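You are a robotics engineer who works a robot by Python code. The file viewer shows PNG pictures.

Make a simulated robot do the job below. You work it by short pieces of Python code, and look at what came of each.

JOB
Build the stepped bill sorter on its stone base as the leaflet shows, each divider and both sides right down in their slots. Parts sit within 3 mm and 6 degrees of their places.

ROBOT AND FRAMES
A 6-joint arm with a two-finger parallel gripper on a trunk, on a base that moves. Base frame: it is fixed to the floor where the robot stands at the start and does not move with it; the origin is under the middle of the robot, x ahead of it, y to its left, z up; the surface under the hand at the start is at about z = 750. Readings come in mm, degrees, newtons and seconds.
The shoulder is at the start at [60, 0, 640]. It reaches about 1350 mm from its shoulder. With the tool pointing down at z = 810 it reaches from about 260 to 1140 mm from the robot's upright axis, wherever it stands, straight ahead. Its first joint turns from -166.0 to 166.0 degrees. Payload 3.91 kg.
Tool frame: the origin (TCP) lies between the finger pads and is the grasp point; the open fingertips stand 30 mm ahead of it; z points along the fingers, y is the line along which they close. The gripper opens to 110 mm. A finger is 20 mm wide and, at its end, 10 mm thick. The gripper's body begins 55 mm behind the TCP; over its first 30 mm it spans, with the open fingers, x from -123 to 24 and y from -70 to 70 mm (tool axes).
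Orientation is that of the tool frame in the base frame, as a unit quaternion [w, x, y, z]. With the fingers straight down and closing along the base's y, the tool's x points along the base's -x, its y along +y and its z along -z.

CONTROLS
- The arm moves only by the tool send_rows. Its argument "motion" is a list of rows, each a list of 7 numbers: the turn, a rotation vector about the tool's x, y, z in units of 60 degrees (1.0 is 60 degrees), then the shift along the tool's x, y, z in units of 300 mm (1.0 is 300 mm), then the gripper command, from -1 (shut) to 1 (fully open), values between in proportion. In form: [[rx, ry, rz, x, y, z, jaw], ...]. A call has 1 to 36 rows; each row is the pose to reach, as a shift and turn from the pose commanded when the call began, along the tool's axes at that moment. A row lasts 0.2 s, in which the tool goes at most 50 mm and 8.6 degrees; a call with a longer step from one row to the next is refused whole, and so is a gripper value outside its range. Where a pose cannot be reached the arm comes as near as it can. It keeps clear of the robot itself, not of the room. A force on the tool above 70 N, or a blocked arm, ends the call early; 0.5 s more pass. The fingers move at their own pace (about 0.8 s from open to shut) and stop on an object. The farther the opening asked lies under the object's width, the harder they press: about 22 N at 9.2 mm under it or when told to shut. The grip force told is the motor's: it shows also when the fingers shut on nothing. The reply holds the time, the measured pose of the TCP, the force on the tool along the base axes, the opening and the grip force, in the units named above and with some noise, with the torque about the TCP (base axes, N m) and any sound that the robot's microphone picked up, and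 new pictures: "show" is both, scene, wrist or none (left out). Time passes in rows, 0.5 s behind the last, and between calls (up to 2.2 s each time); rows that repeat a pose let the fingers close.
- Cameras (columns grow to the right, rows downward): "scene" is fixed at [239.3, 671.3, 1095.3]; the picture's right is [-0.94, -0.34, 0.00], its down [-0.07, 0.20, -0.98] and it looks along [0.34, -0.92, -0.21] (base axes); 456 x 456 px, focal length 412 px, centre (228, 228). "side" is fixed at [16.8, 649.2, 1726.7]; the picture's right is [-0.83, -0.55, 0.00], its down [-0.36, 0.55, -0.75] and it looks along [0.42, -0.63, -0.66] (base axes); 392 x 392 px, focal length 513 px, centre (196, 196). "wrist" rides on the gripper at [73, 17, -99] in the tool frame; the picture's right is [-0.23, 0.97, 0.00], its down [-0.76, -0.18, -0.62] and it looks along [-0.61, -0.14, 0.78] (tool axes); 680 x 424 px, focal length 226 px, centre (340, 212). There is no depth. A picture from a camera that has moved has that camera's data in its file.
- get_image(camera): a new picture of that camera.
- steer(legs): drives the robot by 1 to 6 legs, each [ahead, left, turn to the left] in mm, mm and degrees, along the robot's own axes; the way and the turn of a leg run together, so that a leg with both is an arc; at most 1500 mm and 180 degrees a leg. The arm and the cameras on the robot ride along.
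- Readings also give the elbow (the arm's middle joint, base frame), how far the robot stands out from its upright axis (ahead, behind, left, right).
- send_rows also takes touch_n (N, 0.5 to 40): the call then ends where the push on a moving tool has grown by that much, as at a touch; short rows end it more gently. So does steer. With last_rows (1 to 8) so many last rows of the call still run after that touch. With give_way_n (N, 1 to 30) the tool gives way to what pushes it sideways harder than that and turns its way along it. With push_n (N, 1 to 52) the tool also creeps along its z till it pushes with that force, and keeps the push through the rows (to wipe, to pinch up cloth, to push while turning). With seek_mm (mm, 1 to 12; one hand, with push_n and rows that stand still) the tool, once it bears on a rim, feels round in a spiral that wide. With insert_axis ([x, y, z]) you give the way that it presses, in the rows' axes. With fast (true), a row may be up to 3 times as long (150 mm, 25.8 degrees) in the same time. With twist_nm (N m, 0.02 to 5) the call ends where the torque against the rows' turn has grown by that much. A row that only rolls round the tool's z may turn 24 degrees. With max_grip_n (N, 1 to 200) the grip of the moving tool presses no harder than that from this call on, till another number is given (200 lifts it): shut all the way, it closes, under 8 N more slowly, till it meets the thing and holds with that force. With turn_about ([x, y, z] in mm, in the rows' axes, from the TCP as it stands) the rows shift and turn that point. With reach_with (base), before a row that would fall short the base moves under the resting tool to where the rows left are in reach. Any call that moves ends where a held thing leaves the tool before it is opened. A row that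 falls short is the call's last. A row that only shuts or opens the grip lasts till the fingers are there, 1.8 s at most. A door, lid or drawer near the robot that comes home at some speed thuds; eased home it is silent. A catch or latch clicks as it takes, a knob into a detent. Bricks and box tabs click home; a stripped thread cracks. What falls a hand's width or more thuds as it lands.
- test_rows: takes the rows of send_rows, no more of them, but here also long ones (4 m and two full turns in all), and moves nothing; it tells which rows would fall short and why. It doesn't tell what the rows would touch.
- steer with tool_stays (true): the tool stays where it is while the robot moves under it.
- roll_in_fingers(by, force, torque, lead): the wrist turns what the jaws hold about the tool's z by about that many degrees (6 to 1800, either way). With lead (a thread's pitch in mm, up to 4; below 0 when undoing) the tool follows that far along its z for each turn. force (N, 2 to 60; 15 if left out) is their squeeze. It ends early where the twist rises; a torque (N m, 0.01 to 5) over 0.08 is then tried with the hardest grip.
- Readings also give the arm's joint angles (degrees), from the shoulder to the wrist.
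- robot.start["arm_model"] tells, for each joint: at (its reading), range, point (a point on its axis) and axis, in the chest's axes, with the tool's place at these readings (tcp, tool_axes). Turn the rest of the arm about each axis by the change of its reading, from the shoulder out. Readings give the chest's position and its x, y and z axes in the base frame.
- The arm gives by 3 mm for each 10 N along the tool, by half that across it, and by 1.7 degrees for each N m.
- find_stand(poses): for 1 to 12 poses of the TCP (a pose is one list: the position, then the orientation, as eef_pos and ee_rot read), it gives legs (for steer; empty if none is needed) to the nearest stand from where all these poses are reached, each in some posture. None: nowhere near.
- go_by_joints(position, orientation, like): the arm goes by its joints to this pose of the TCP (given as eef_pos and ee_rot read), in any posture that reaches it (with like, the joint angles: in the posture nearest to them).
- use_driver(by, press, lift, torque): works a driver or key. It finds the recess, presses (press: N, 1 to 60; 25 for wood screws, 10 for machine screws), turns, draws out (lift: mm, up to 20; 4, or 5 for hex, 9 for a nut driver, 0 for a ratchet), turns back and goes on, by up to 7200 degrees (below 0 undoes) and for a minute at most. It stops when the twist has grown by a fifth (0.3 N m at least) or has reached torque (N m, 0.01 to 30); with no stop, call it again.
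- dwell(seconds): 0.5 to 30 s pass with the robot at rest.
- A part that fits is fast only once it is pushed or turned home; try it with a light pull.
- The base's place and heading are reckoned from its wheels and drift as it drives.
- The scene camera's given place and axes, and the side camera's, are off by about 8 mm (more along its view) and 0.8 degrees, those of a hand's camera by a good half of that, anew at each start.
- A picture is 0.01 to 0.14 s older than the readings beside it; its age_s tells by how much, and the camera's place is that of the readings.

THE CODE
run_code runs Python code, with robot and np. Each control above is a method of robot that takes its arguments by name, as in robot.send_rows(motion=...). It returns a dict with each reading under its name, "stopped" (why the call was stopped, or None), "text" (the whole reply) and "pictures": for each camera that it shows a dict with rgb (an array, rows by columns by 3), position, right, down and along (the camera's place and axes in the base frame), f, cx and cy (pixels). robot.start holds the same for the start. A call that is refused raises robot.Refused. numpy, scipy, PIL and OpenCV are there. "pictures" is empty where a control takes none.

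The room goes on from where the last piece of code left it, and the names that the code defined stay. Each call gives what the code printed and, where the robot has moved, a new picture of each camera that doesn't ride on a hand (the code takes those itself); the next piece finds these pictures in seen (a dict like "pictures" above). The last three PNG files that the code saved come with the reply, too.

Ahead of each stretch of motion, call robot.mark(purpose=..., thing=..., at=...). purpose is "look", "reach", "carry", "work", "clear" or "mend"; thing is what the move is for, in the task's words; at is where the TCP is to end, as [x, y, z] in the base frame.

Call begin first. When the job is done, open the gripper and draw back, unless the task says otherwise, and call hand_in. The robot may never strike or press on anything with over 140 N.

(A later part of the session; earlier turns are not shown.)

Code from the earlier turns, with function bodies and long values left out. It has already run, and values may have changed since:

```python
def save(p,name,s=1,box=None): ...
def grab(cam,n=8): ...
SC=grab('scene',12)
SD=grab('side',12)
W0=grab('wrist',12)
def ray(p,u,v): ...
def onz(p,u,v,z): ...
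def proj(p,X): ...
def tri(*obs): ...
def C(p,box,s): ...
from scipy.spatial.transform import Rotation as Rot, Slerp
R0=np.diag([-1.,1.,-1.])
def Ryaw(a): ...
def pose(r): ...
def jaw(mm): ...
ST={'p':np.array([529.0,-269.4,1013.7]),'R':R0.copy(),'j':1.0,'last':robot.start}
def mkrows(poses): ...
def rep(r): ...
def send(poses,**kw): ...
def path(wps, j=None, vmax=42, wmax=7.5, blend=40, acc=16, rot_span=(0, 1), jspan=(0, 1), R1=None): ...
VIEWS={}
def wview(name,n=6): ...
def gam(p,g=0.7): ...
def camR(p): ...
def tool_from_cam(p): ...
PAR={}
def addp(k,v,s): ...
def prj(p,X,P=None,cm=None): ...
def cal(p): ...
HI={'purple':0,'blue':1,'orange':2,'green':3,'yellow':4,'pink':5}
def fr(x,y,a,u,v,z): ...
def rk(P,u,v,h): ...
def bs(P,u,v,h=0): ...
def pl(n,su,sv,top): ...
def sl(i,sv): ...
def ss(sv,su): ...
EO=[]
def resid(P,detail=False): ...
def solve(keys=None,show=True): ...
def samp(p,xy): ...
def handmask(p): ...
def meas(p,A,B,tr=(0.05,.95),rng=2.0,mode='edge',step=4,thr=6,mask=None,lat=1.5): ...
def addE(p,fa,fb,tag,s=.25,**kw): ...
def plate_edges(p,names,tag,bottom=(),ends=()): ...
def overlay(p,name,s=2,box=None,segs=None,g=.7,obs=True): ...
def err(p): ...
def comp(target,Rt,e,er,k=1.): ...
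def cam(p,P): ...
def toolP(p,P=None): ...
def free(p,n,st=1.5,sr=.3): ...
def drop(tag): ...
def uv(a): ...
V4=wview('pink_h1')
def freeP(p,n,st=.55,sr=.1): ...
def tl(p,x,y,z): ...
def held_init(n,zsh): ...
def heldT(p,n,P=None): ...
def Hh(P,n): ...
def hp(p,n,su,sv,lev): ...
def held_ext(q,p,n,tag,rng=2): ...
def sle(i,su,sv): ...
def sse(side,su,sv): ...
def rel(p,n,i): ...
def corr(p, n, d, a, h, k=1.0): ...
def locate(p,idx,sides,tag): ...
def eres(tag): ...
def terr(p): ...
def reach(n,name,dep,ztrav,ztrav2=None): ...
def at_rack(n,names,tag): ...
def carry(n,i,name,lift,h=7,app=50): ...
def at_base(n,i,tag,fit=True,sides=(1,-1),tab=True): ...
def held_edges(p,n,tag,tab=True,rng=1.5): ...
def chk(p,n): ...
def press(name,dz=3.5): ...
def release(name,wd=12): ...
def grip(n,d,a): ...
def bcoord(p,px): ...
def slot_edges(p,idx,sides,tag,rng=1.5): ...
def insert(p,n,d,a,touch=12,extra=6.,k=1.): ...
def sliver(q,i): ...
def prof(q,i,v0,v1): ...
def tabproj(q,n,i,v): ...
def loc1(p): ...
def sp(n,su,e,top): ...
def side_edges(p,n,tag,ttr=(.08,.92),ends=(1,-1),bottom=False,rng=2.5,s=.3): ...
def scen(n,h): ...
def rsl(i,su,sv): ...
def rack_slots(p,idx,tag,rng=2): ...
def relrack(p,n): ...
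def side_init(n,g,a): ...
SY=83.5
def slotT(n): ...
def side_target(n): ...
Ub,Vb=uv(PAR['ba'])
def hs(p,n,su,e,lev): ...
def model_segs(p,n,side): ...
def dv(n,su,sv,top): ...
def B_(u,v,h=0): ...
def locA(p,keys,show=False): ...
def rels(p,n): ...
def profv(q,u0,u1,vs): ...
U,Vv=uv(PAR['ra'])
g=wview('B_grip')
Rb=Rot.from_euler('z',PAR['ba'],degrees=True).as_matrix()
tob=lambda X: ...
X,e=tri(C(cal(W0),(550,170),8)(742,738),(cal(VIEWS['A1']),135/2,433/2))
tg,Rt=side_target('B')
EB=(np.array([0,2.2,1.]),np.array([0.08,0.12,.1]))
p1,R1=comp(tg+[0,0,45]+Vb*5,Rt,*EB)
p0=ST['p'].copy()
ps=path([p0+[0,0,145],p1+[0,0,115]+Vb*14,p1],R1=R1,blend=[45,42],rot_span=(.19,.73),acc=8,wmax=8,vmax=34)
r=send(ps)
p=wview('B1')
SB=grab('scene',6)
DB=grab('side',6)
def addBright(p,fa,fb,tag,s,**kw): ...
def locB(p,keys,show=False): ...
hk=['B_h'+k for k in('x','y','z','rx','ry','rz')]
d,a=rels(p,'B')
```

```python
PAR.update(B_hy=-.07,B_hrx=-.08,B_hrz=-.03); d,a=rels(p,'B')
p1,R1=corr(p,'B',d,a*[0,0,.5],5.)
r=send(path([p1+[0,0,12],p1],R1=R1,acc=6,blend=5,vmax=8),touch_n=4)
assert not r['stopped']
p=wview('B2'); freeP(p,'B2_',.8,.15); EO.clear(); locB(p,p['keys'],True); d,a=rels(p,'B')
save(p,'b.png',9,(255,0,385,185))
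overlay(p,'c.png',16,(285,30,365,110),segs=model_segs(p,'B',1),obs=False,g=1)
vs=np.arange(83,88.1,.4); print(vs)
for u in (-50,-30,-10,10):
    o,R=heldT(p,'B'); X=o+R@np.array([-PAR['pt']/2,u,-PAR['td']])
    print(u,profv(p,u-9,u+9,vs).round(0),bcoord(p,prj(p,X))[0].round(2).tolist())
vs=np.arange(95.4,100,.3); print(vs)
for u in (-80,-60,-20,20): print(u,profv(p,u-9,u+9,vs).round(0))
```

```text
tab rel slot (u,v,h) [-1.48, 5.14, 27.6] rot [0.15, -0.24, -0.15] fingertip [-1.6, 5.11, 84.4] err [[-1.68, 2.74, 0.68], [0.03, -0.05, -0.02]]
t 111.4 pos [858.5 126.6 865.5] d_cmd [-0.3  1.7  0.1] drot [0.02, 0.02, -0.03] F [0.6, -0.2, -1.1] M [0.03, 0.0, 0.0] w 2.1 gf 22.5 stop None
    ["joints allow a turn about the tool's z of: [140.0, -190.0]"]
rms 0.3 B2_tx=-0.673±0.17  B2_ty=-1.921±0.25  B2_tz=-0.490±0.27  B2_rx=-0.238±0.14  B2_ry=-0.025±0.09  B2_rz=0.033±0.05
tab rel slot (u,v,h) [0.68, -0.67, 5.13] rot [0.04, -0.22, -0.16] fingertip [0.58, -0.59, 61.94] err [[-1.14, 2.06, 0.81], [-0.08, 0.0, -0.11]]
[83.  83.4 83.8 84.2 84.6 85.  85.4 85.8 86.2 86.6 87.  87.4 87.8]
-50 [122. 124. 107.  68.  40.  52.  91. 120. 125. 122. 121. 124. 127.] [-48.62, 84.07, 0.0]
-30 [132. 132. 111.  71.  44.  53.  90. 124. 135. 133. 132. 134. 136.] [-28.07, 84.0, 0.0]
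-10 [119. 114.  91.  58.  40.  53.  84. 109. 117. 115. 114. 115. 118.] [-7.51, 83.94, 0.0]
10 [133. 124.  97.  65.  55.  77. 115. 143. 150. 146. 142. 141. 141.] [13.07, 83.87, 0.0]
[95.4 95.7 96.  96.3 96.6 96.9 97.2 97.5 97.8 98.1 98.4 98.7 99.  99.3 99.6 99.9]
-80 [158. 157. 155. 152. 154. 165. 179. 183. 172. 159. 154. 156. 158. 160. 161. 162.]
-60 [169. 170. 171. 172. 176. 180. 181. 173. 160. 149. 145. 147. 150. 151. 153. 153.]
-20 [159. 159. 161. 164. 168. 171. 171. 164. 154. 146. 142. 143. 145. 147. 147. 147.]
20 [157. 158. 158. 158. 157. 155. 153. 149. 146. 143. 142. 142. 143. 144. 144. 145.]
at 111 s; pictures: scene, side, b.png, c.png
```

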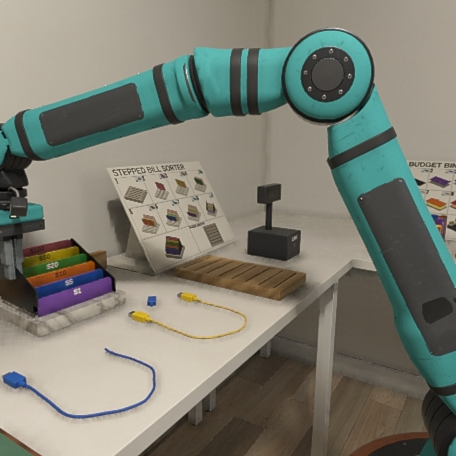

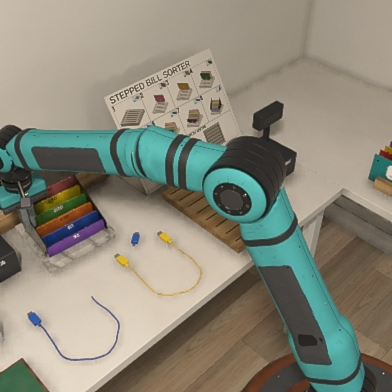

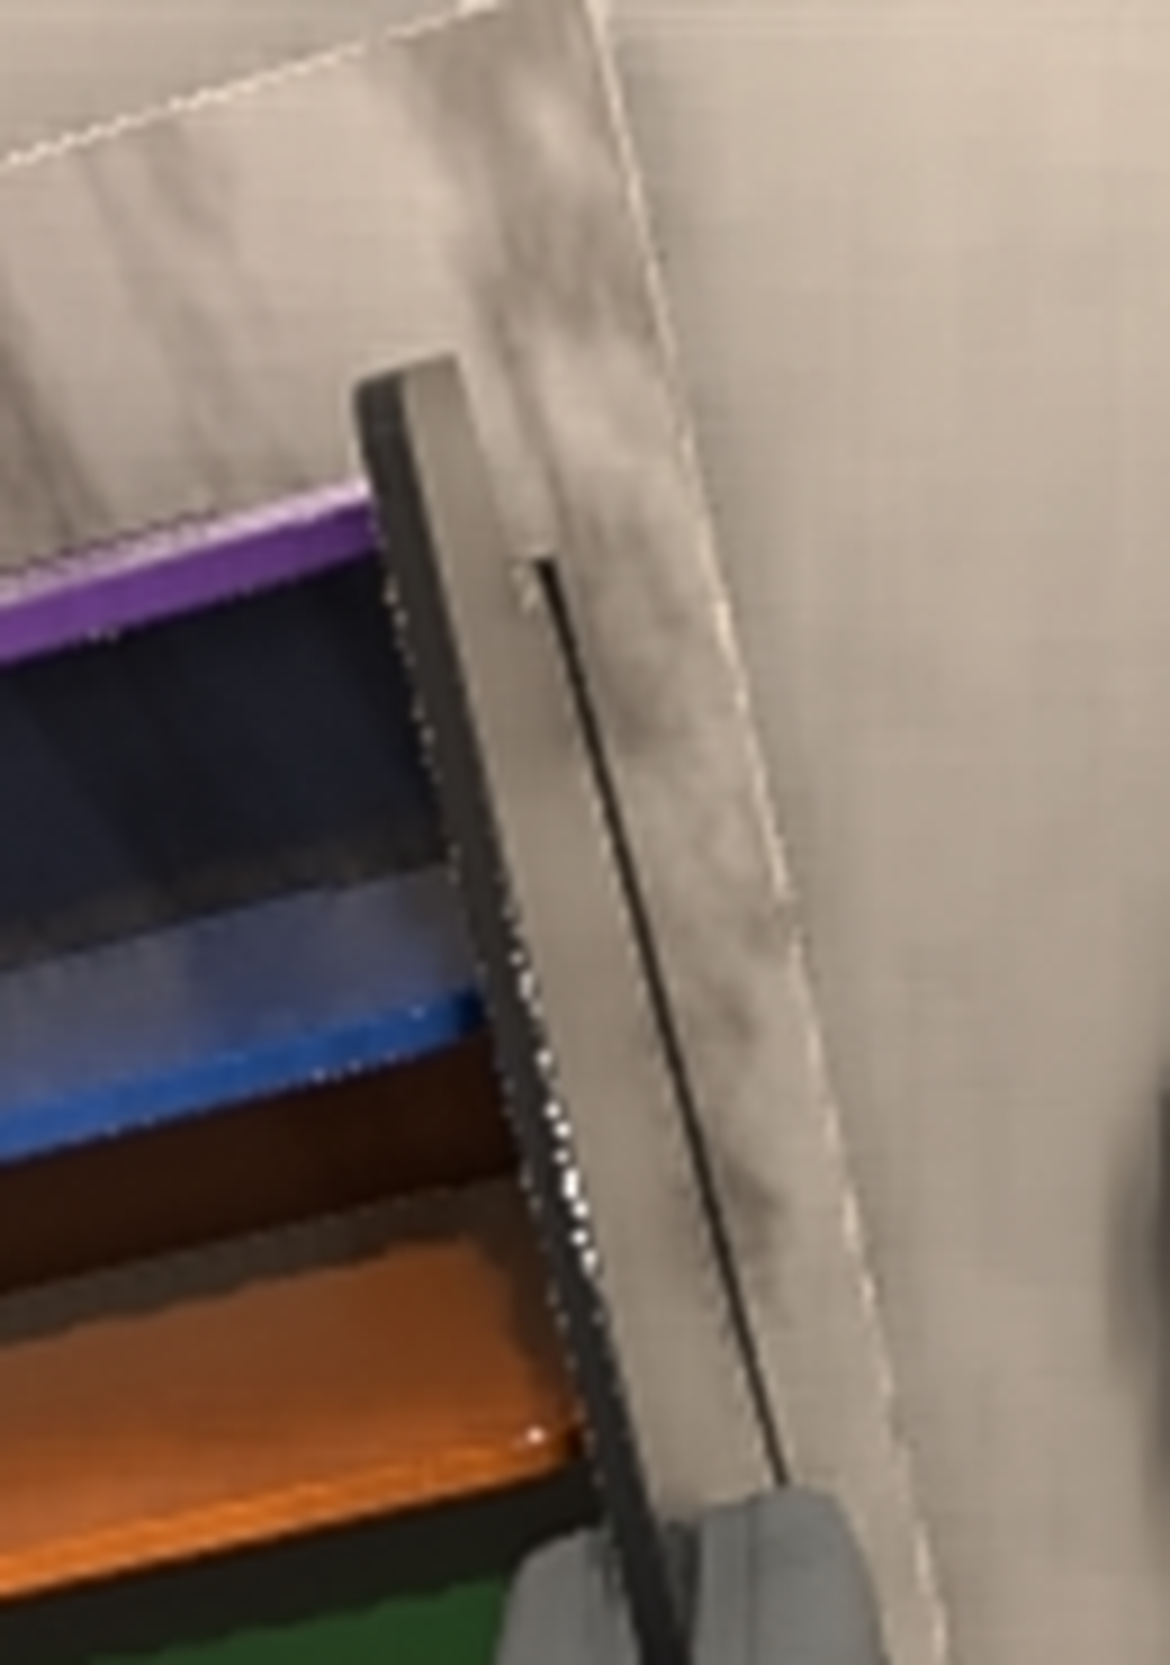

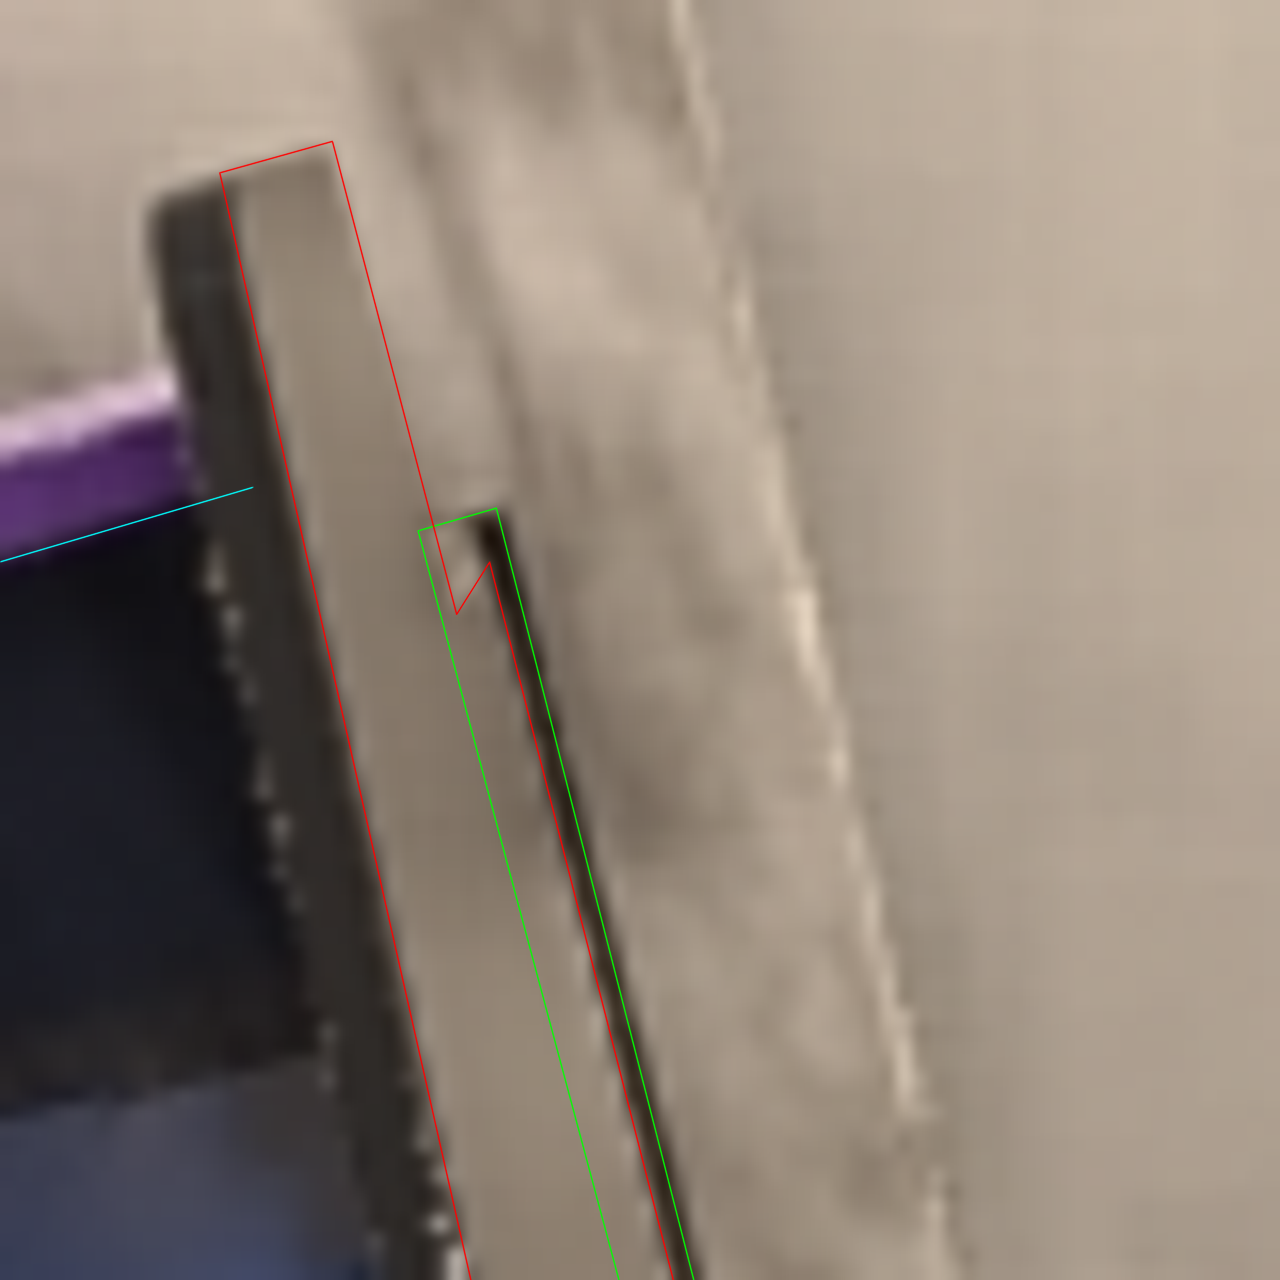

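```python
r=insert(p,'B',np.array([.45,-.45,d[2]]),np.array([0,0,0.]),extra=5.,touch=14)
p=wview('B3'); freeP(p,'B3_',.8,.15); EO.clear(); locB(p,p['keys'],True); d,a=rels(p,'B')
overlay(p,'a.png',4,(0,0,400,270)); S=grab('scene',4); save(S,'b.png',7,(0,215,135,345))
```

```text
t 113.5 pos [858.3 126.4 843.7] d_cmd [-0.2  1.   5.4] drot [0.13, 0.01, -0.03] F [1.2, -0.2, 10.7] M [0.03, 0.12, -0.05] w 2.1 gf 21.8 stop None
    ["joints allow a turn about the tool's z of: [140.0, -190.0]"]
rms 0.24 B3_tx=-0.240±0.14  B3_ty=-0.082±0.17  B3_tz=0.262±0.25  B3_rx=-0.042±0.12  B3_ry=-0.017±0.09  B3_rz=-0.035±0.05
tab rel slot (u,v,h) [0.48, -0.17, -17.2] rot [0.21, -0.25, -0.13] fingertip [0.36, -0.26, 39.61] err [[-1.0, 1.8, 5.59], [0.08, -0.07, -0.07]]
at 114 s; pictures: scene, side, a.png, b.png
```

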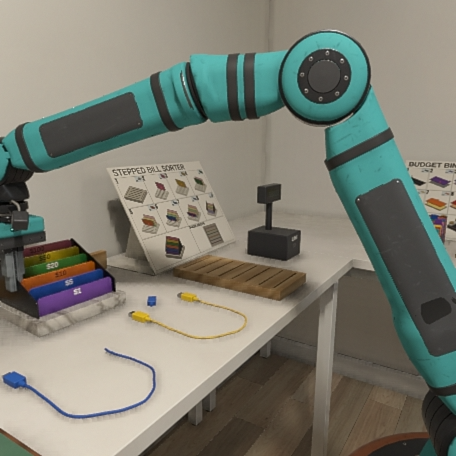

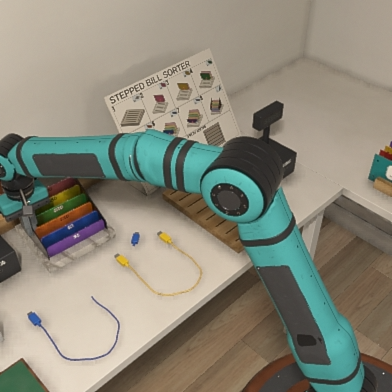

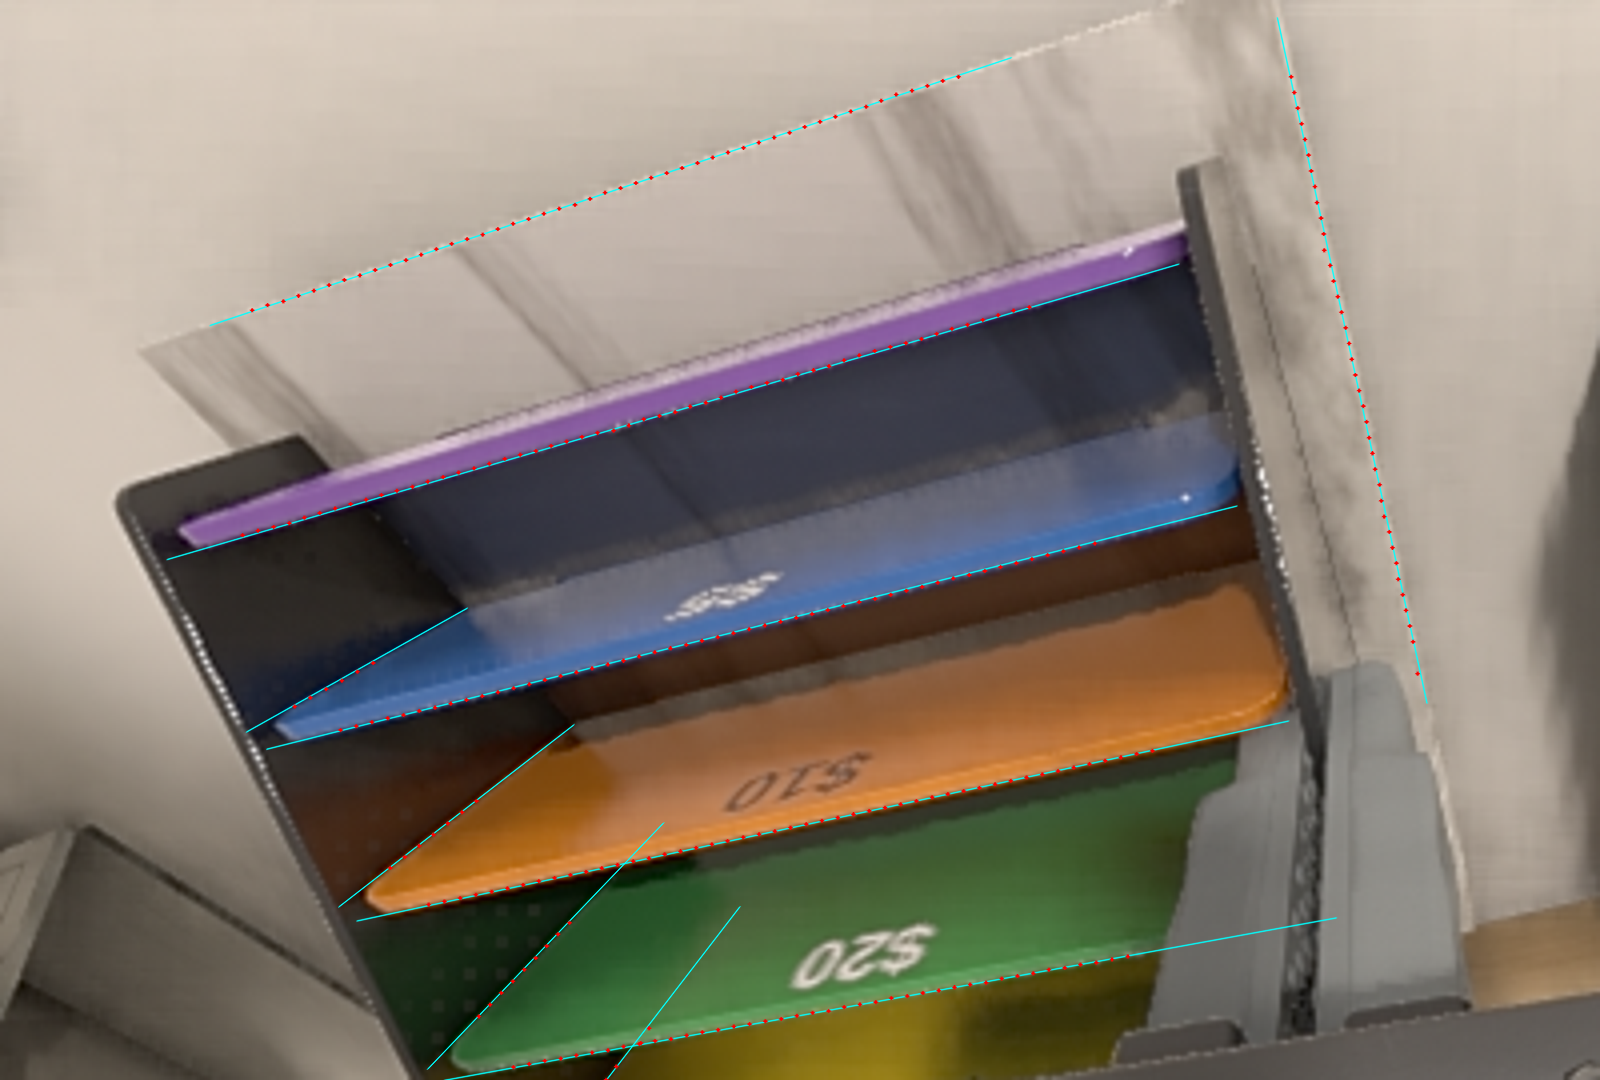

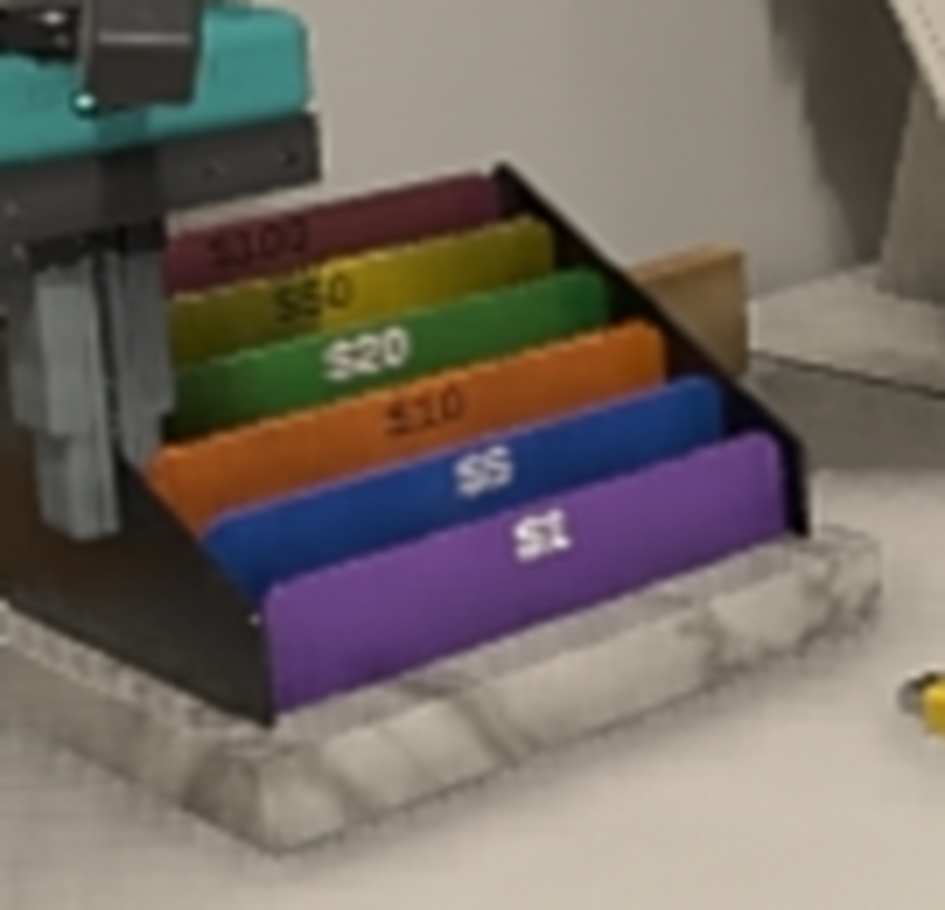

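```python
r=release('second side'); assert r['grip_width']>8
p0=ST['p'].copy(); pe=bs(PAR,-75,20); pe[2]=1030
robot.mark(purpose='clear',thing='second side',at=list(pe))
r=send(path([[p0[0],p0[1],965],pe],j=1.,blend=45,jspan=(.5,1),acc=8))
p=wview('end'); freeP(p,'E_',.8,.15)
SE=grab('scene',8); SE['kind']='sc'; DE=grab('side',8); DE['kind']='sd'
S=[]
for m in HI: S+=[(dv(m,0,-1,1)(PAR),dv(m,0,1,1)(PAR),(0,255,255))]
for s_ in(1,-1):
    c=[bs(PAR,u,s_*SY,h) for u,h in((-75,0),(-75,30),(75,97),(75,0),(-75,0))]; S+=[(x,y,(0,255,0)) for x,y in zip(c,c[1:])]
overlay(p,'a.png',4,(170,0,500,260),segs=S,obs=False); overlay(SE,'b.png',8,(0,215,135,345),segs=S,obs=False); save(DE,'c.png',9,(0,165,125,280))
```

```text
t 114.3 pos [858.3 126.6 843.2] d_cmd [-0.2  1.2  0.4] drot [0.02, 0.02, -0.03] F [-0.4, -0.2, -0.6] M [0.01, -0.01, -0.01] w 12.2 gf 0.1 stop None
    ["joints allow a turn about the tool's z of: [140.0, -190.0]"]
t 117.1 pos [ 767.2   87.9 1030.8] d_cmd [-0.6  0.5  0.8] drot [-0.08, 0.15, -0.03] F [-0.9, 0.2, 0.4] M [-0.02, -0.02, -0.02] w 110.0 gf 0.2 stop None
    ["joints allow a turn about the tool's z of: [140.0, -190.0]"]
at 117 s; pictures: scene, side, a.png, b.png, c.png
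```

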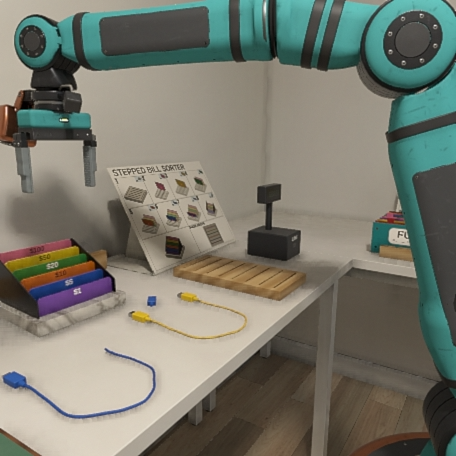

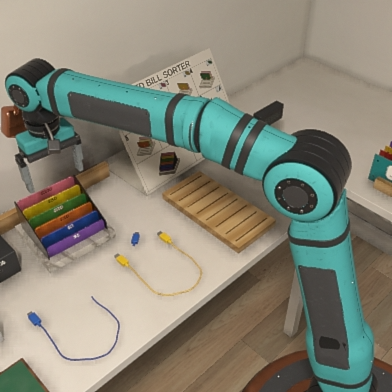

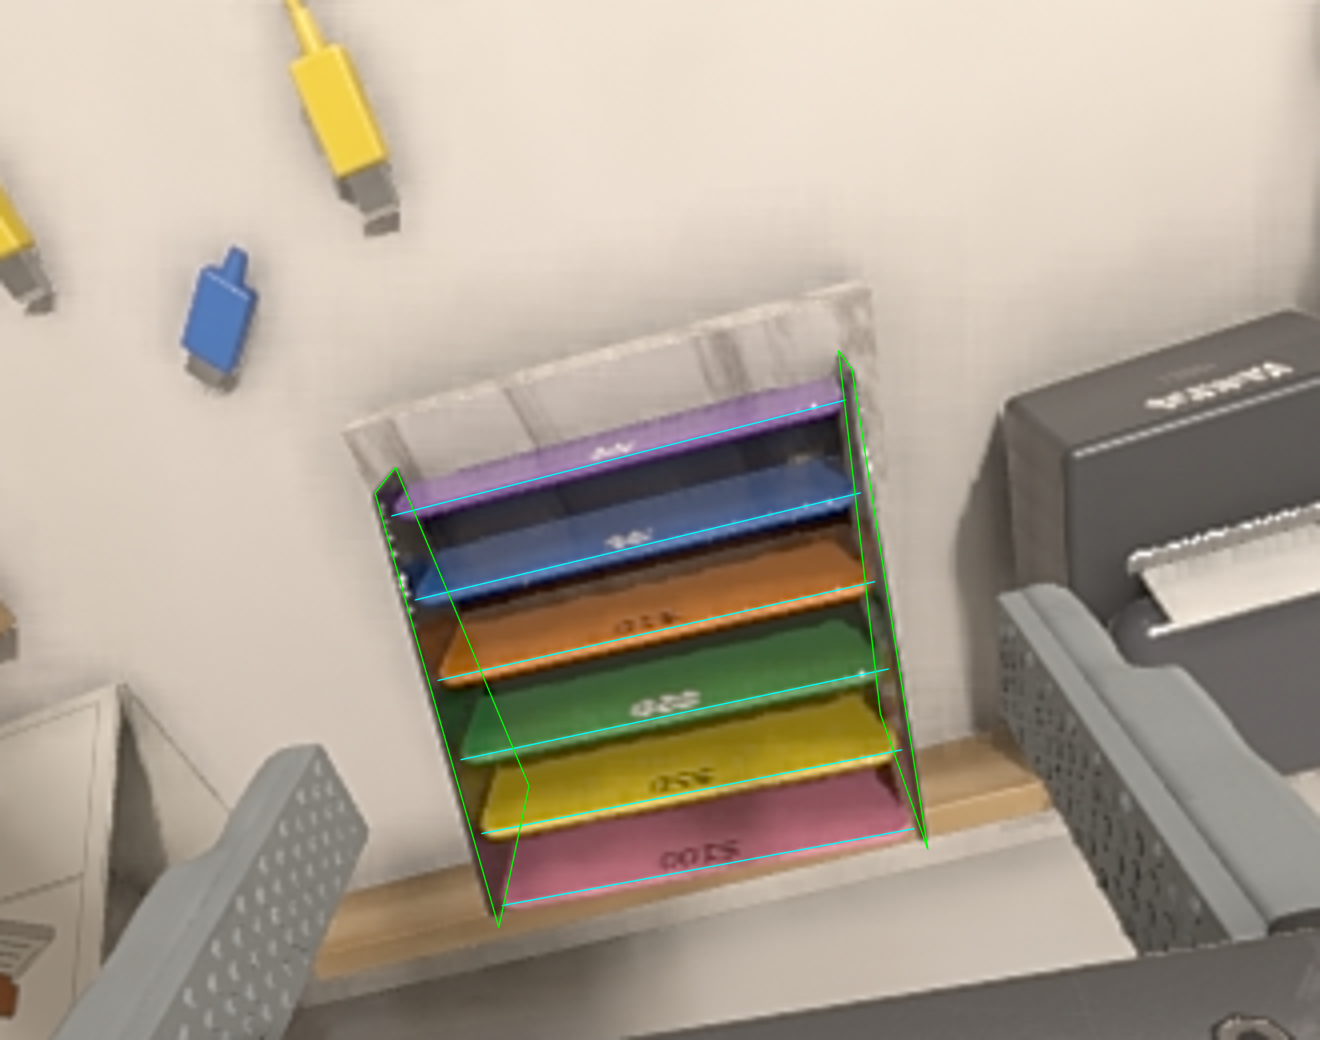

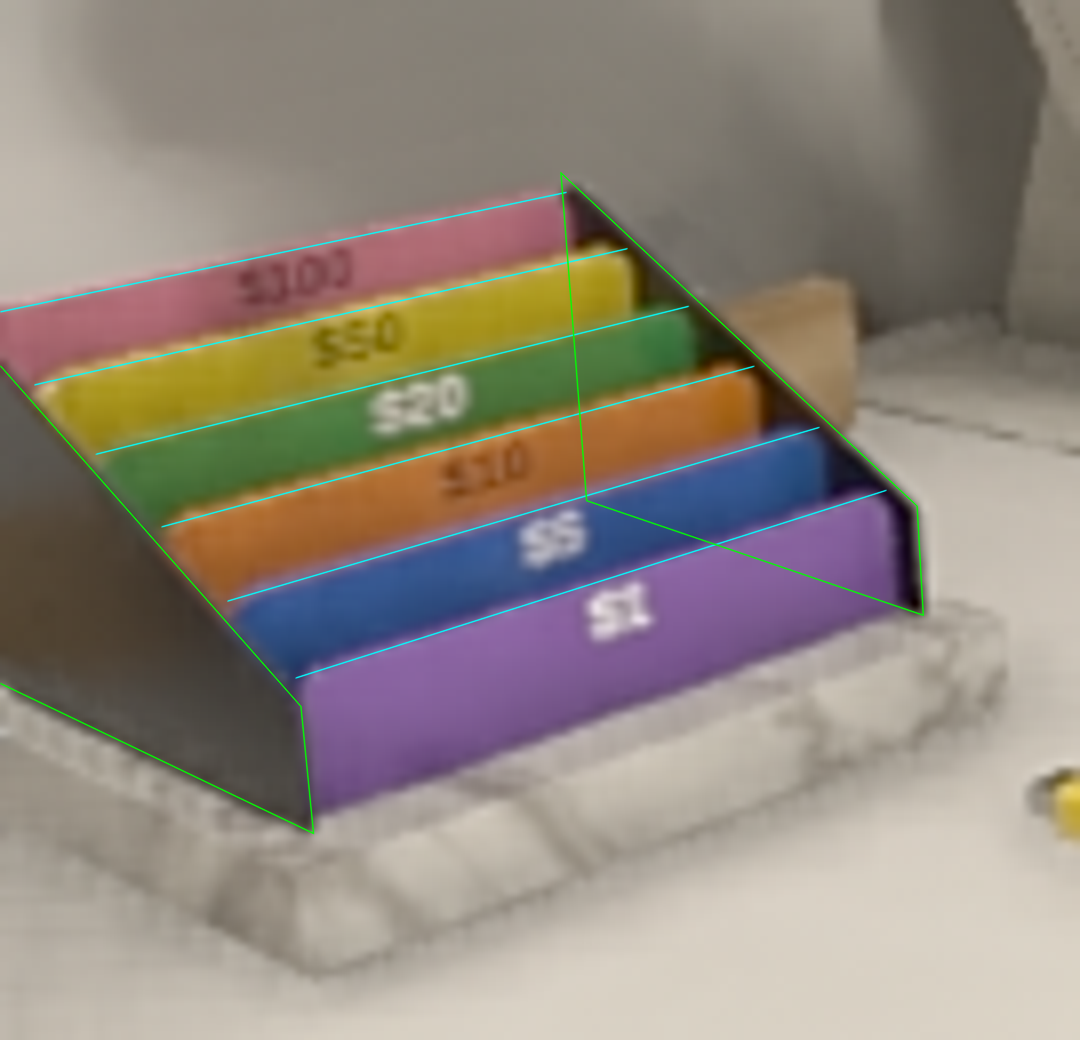

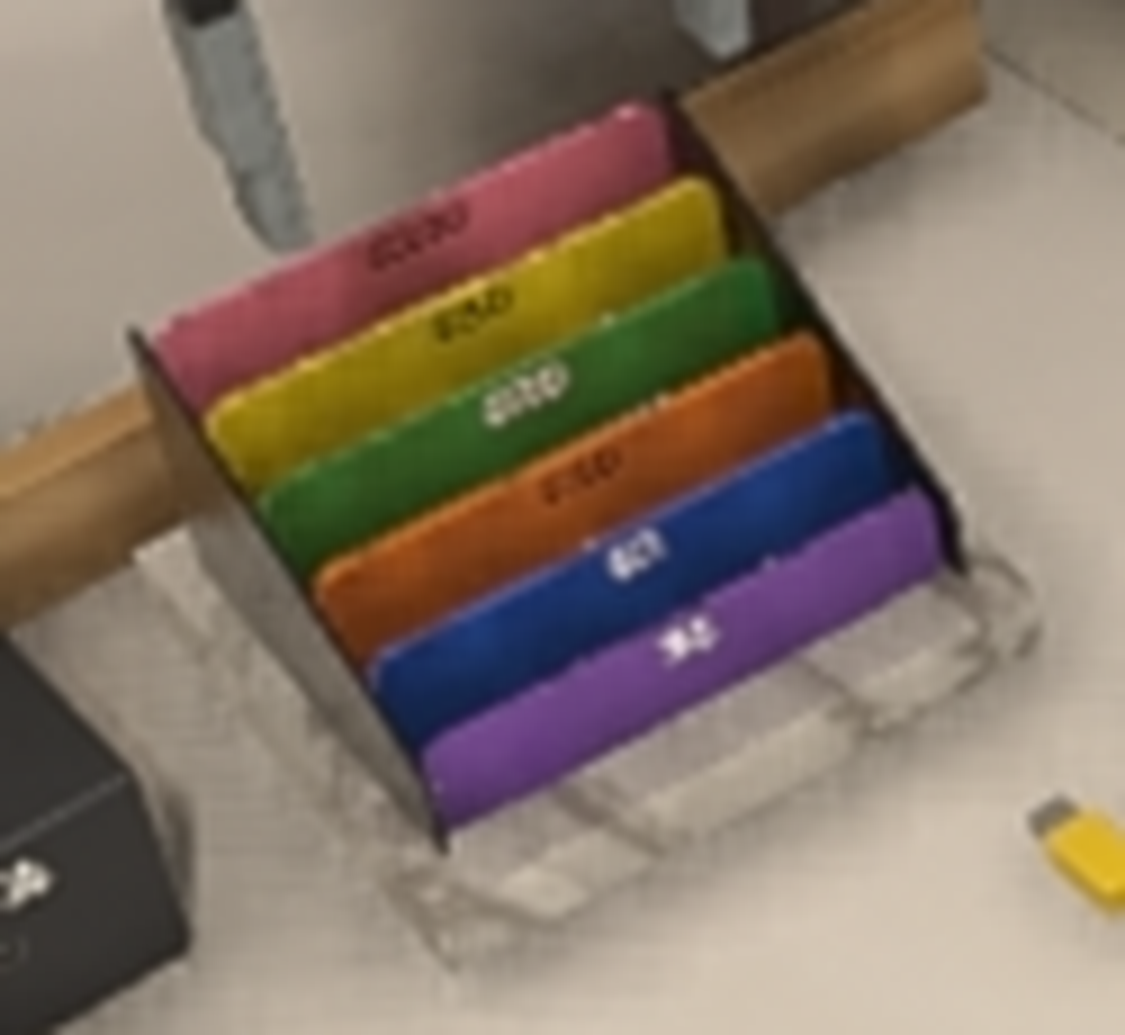

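Request:
hand_in()

```text
Handed in.
```

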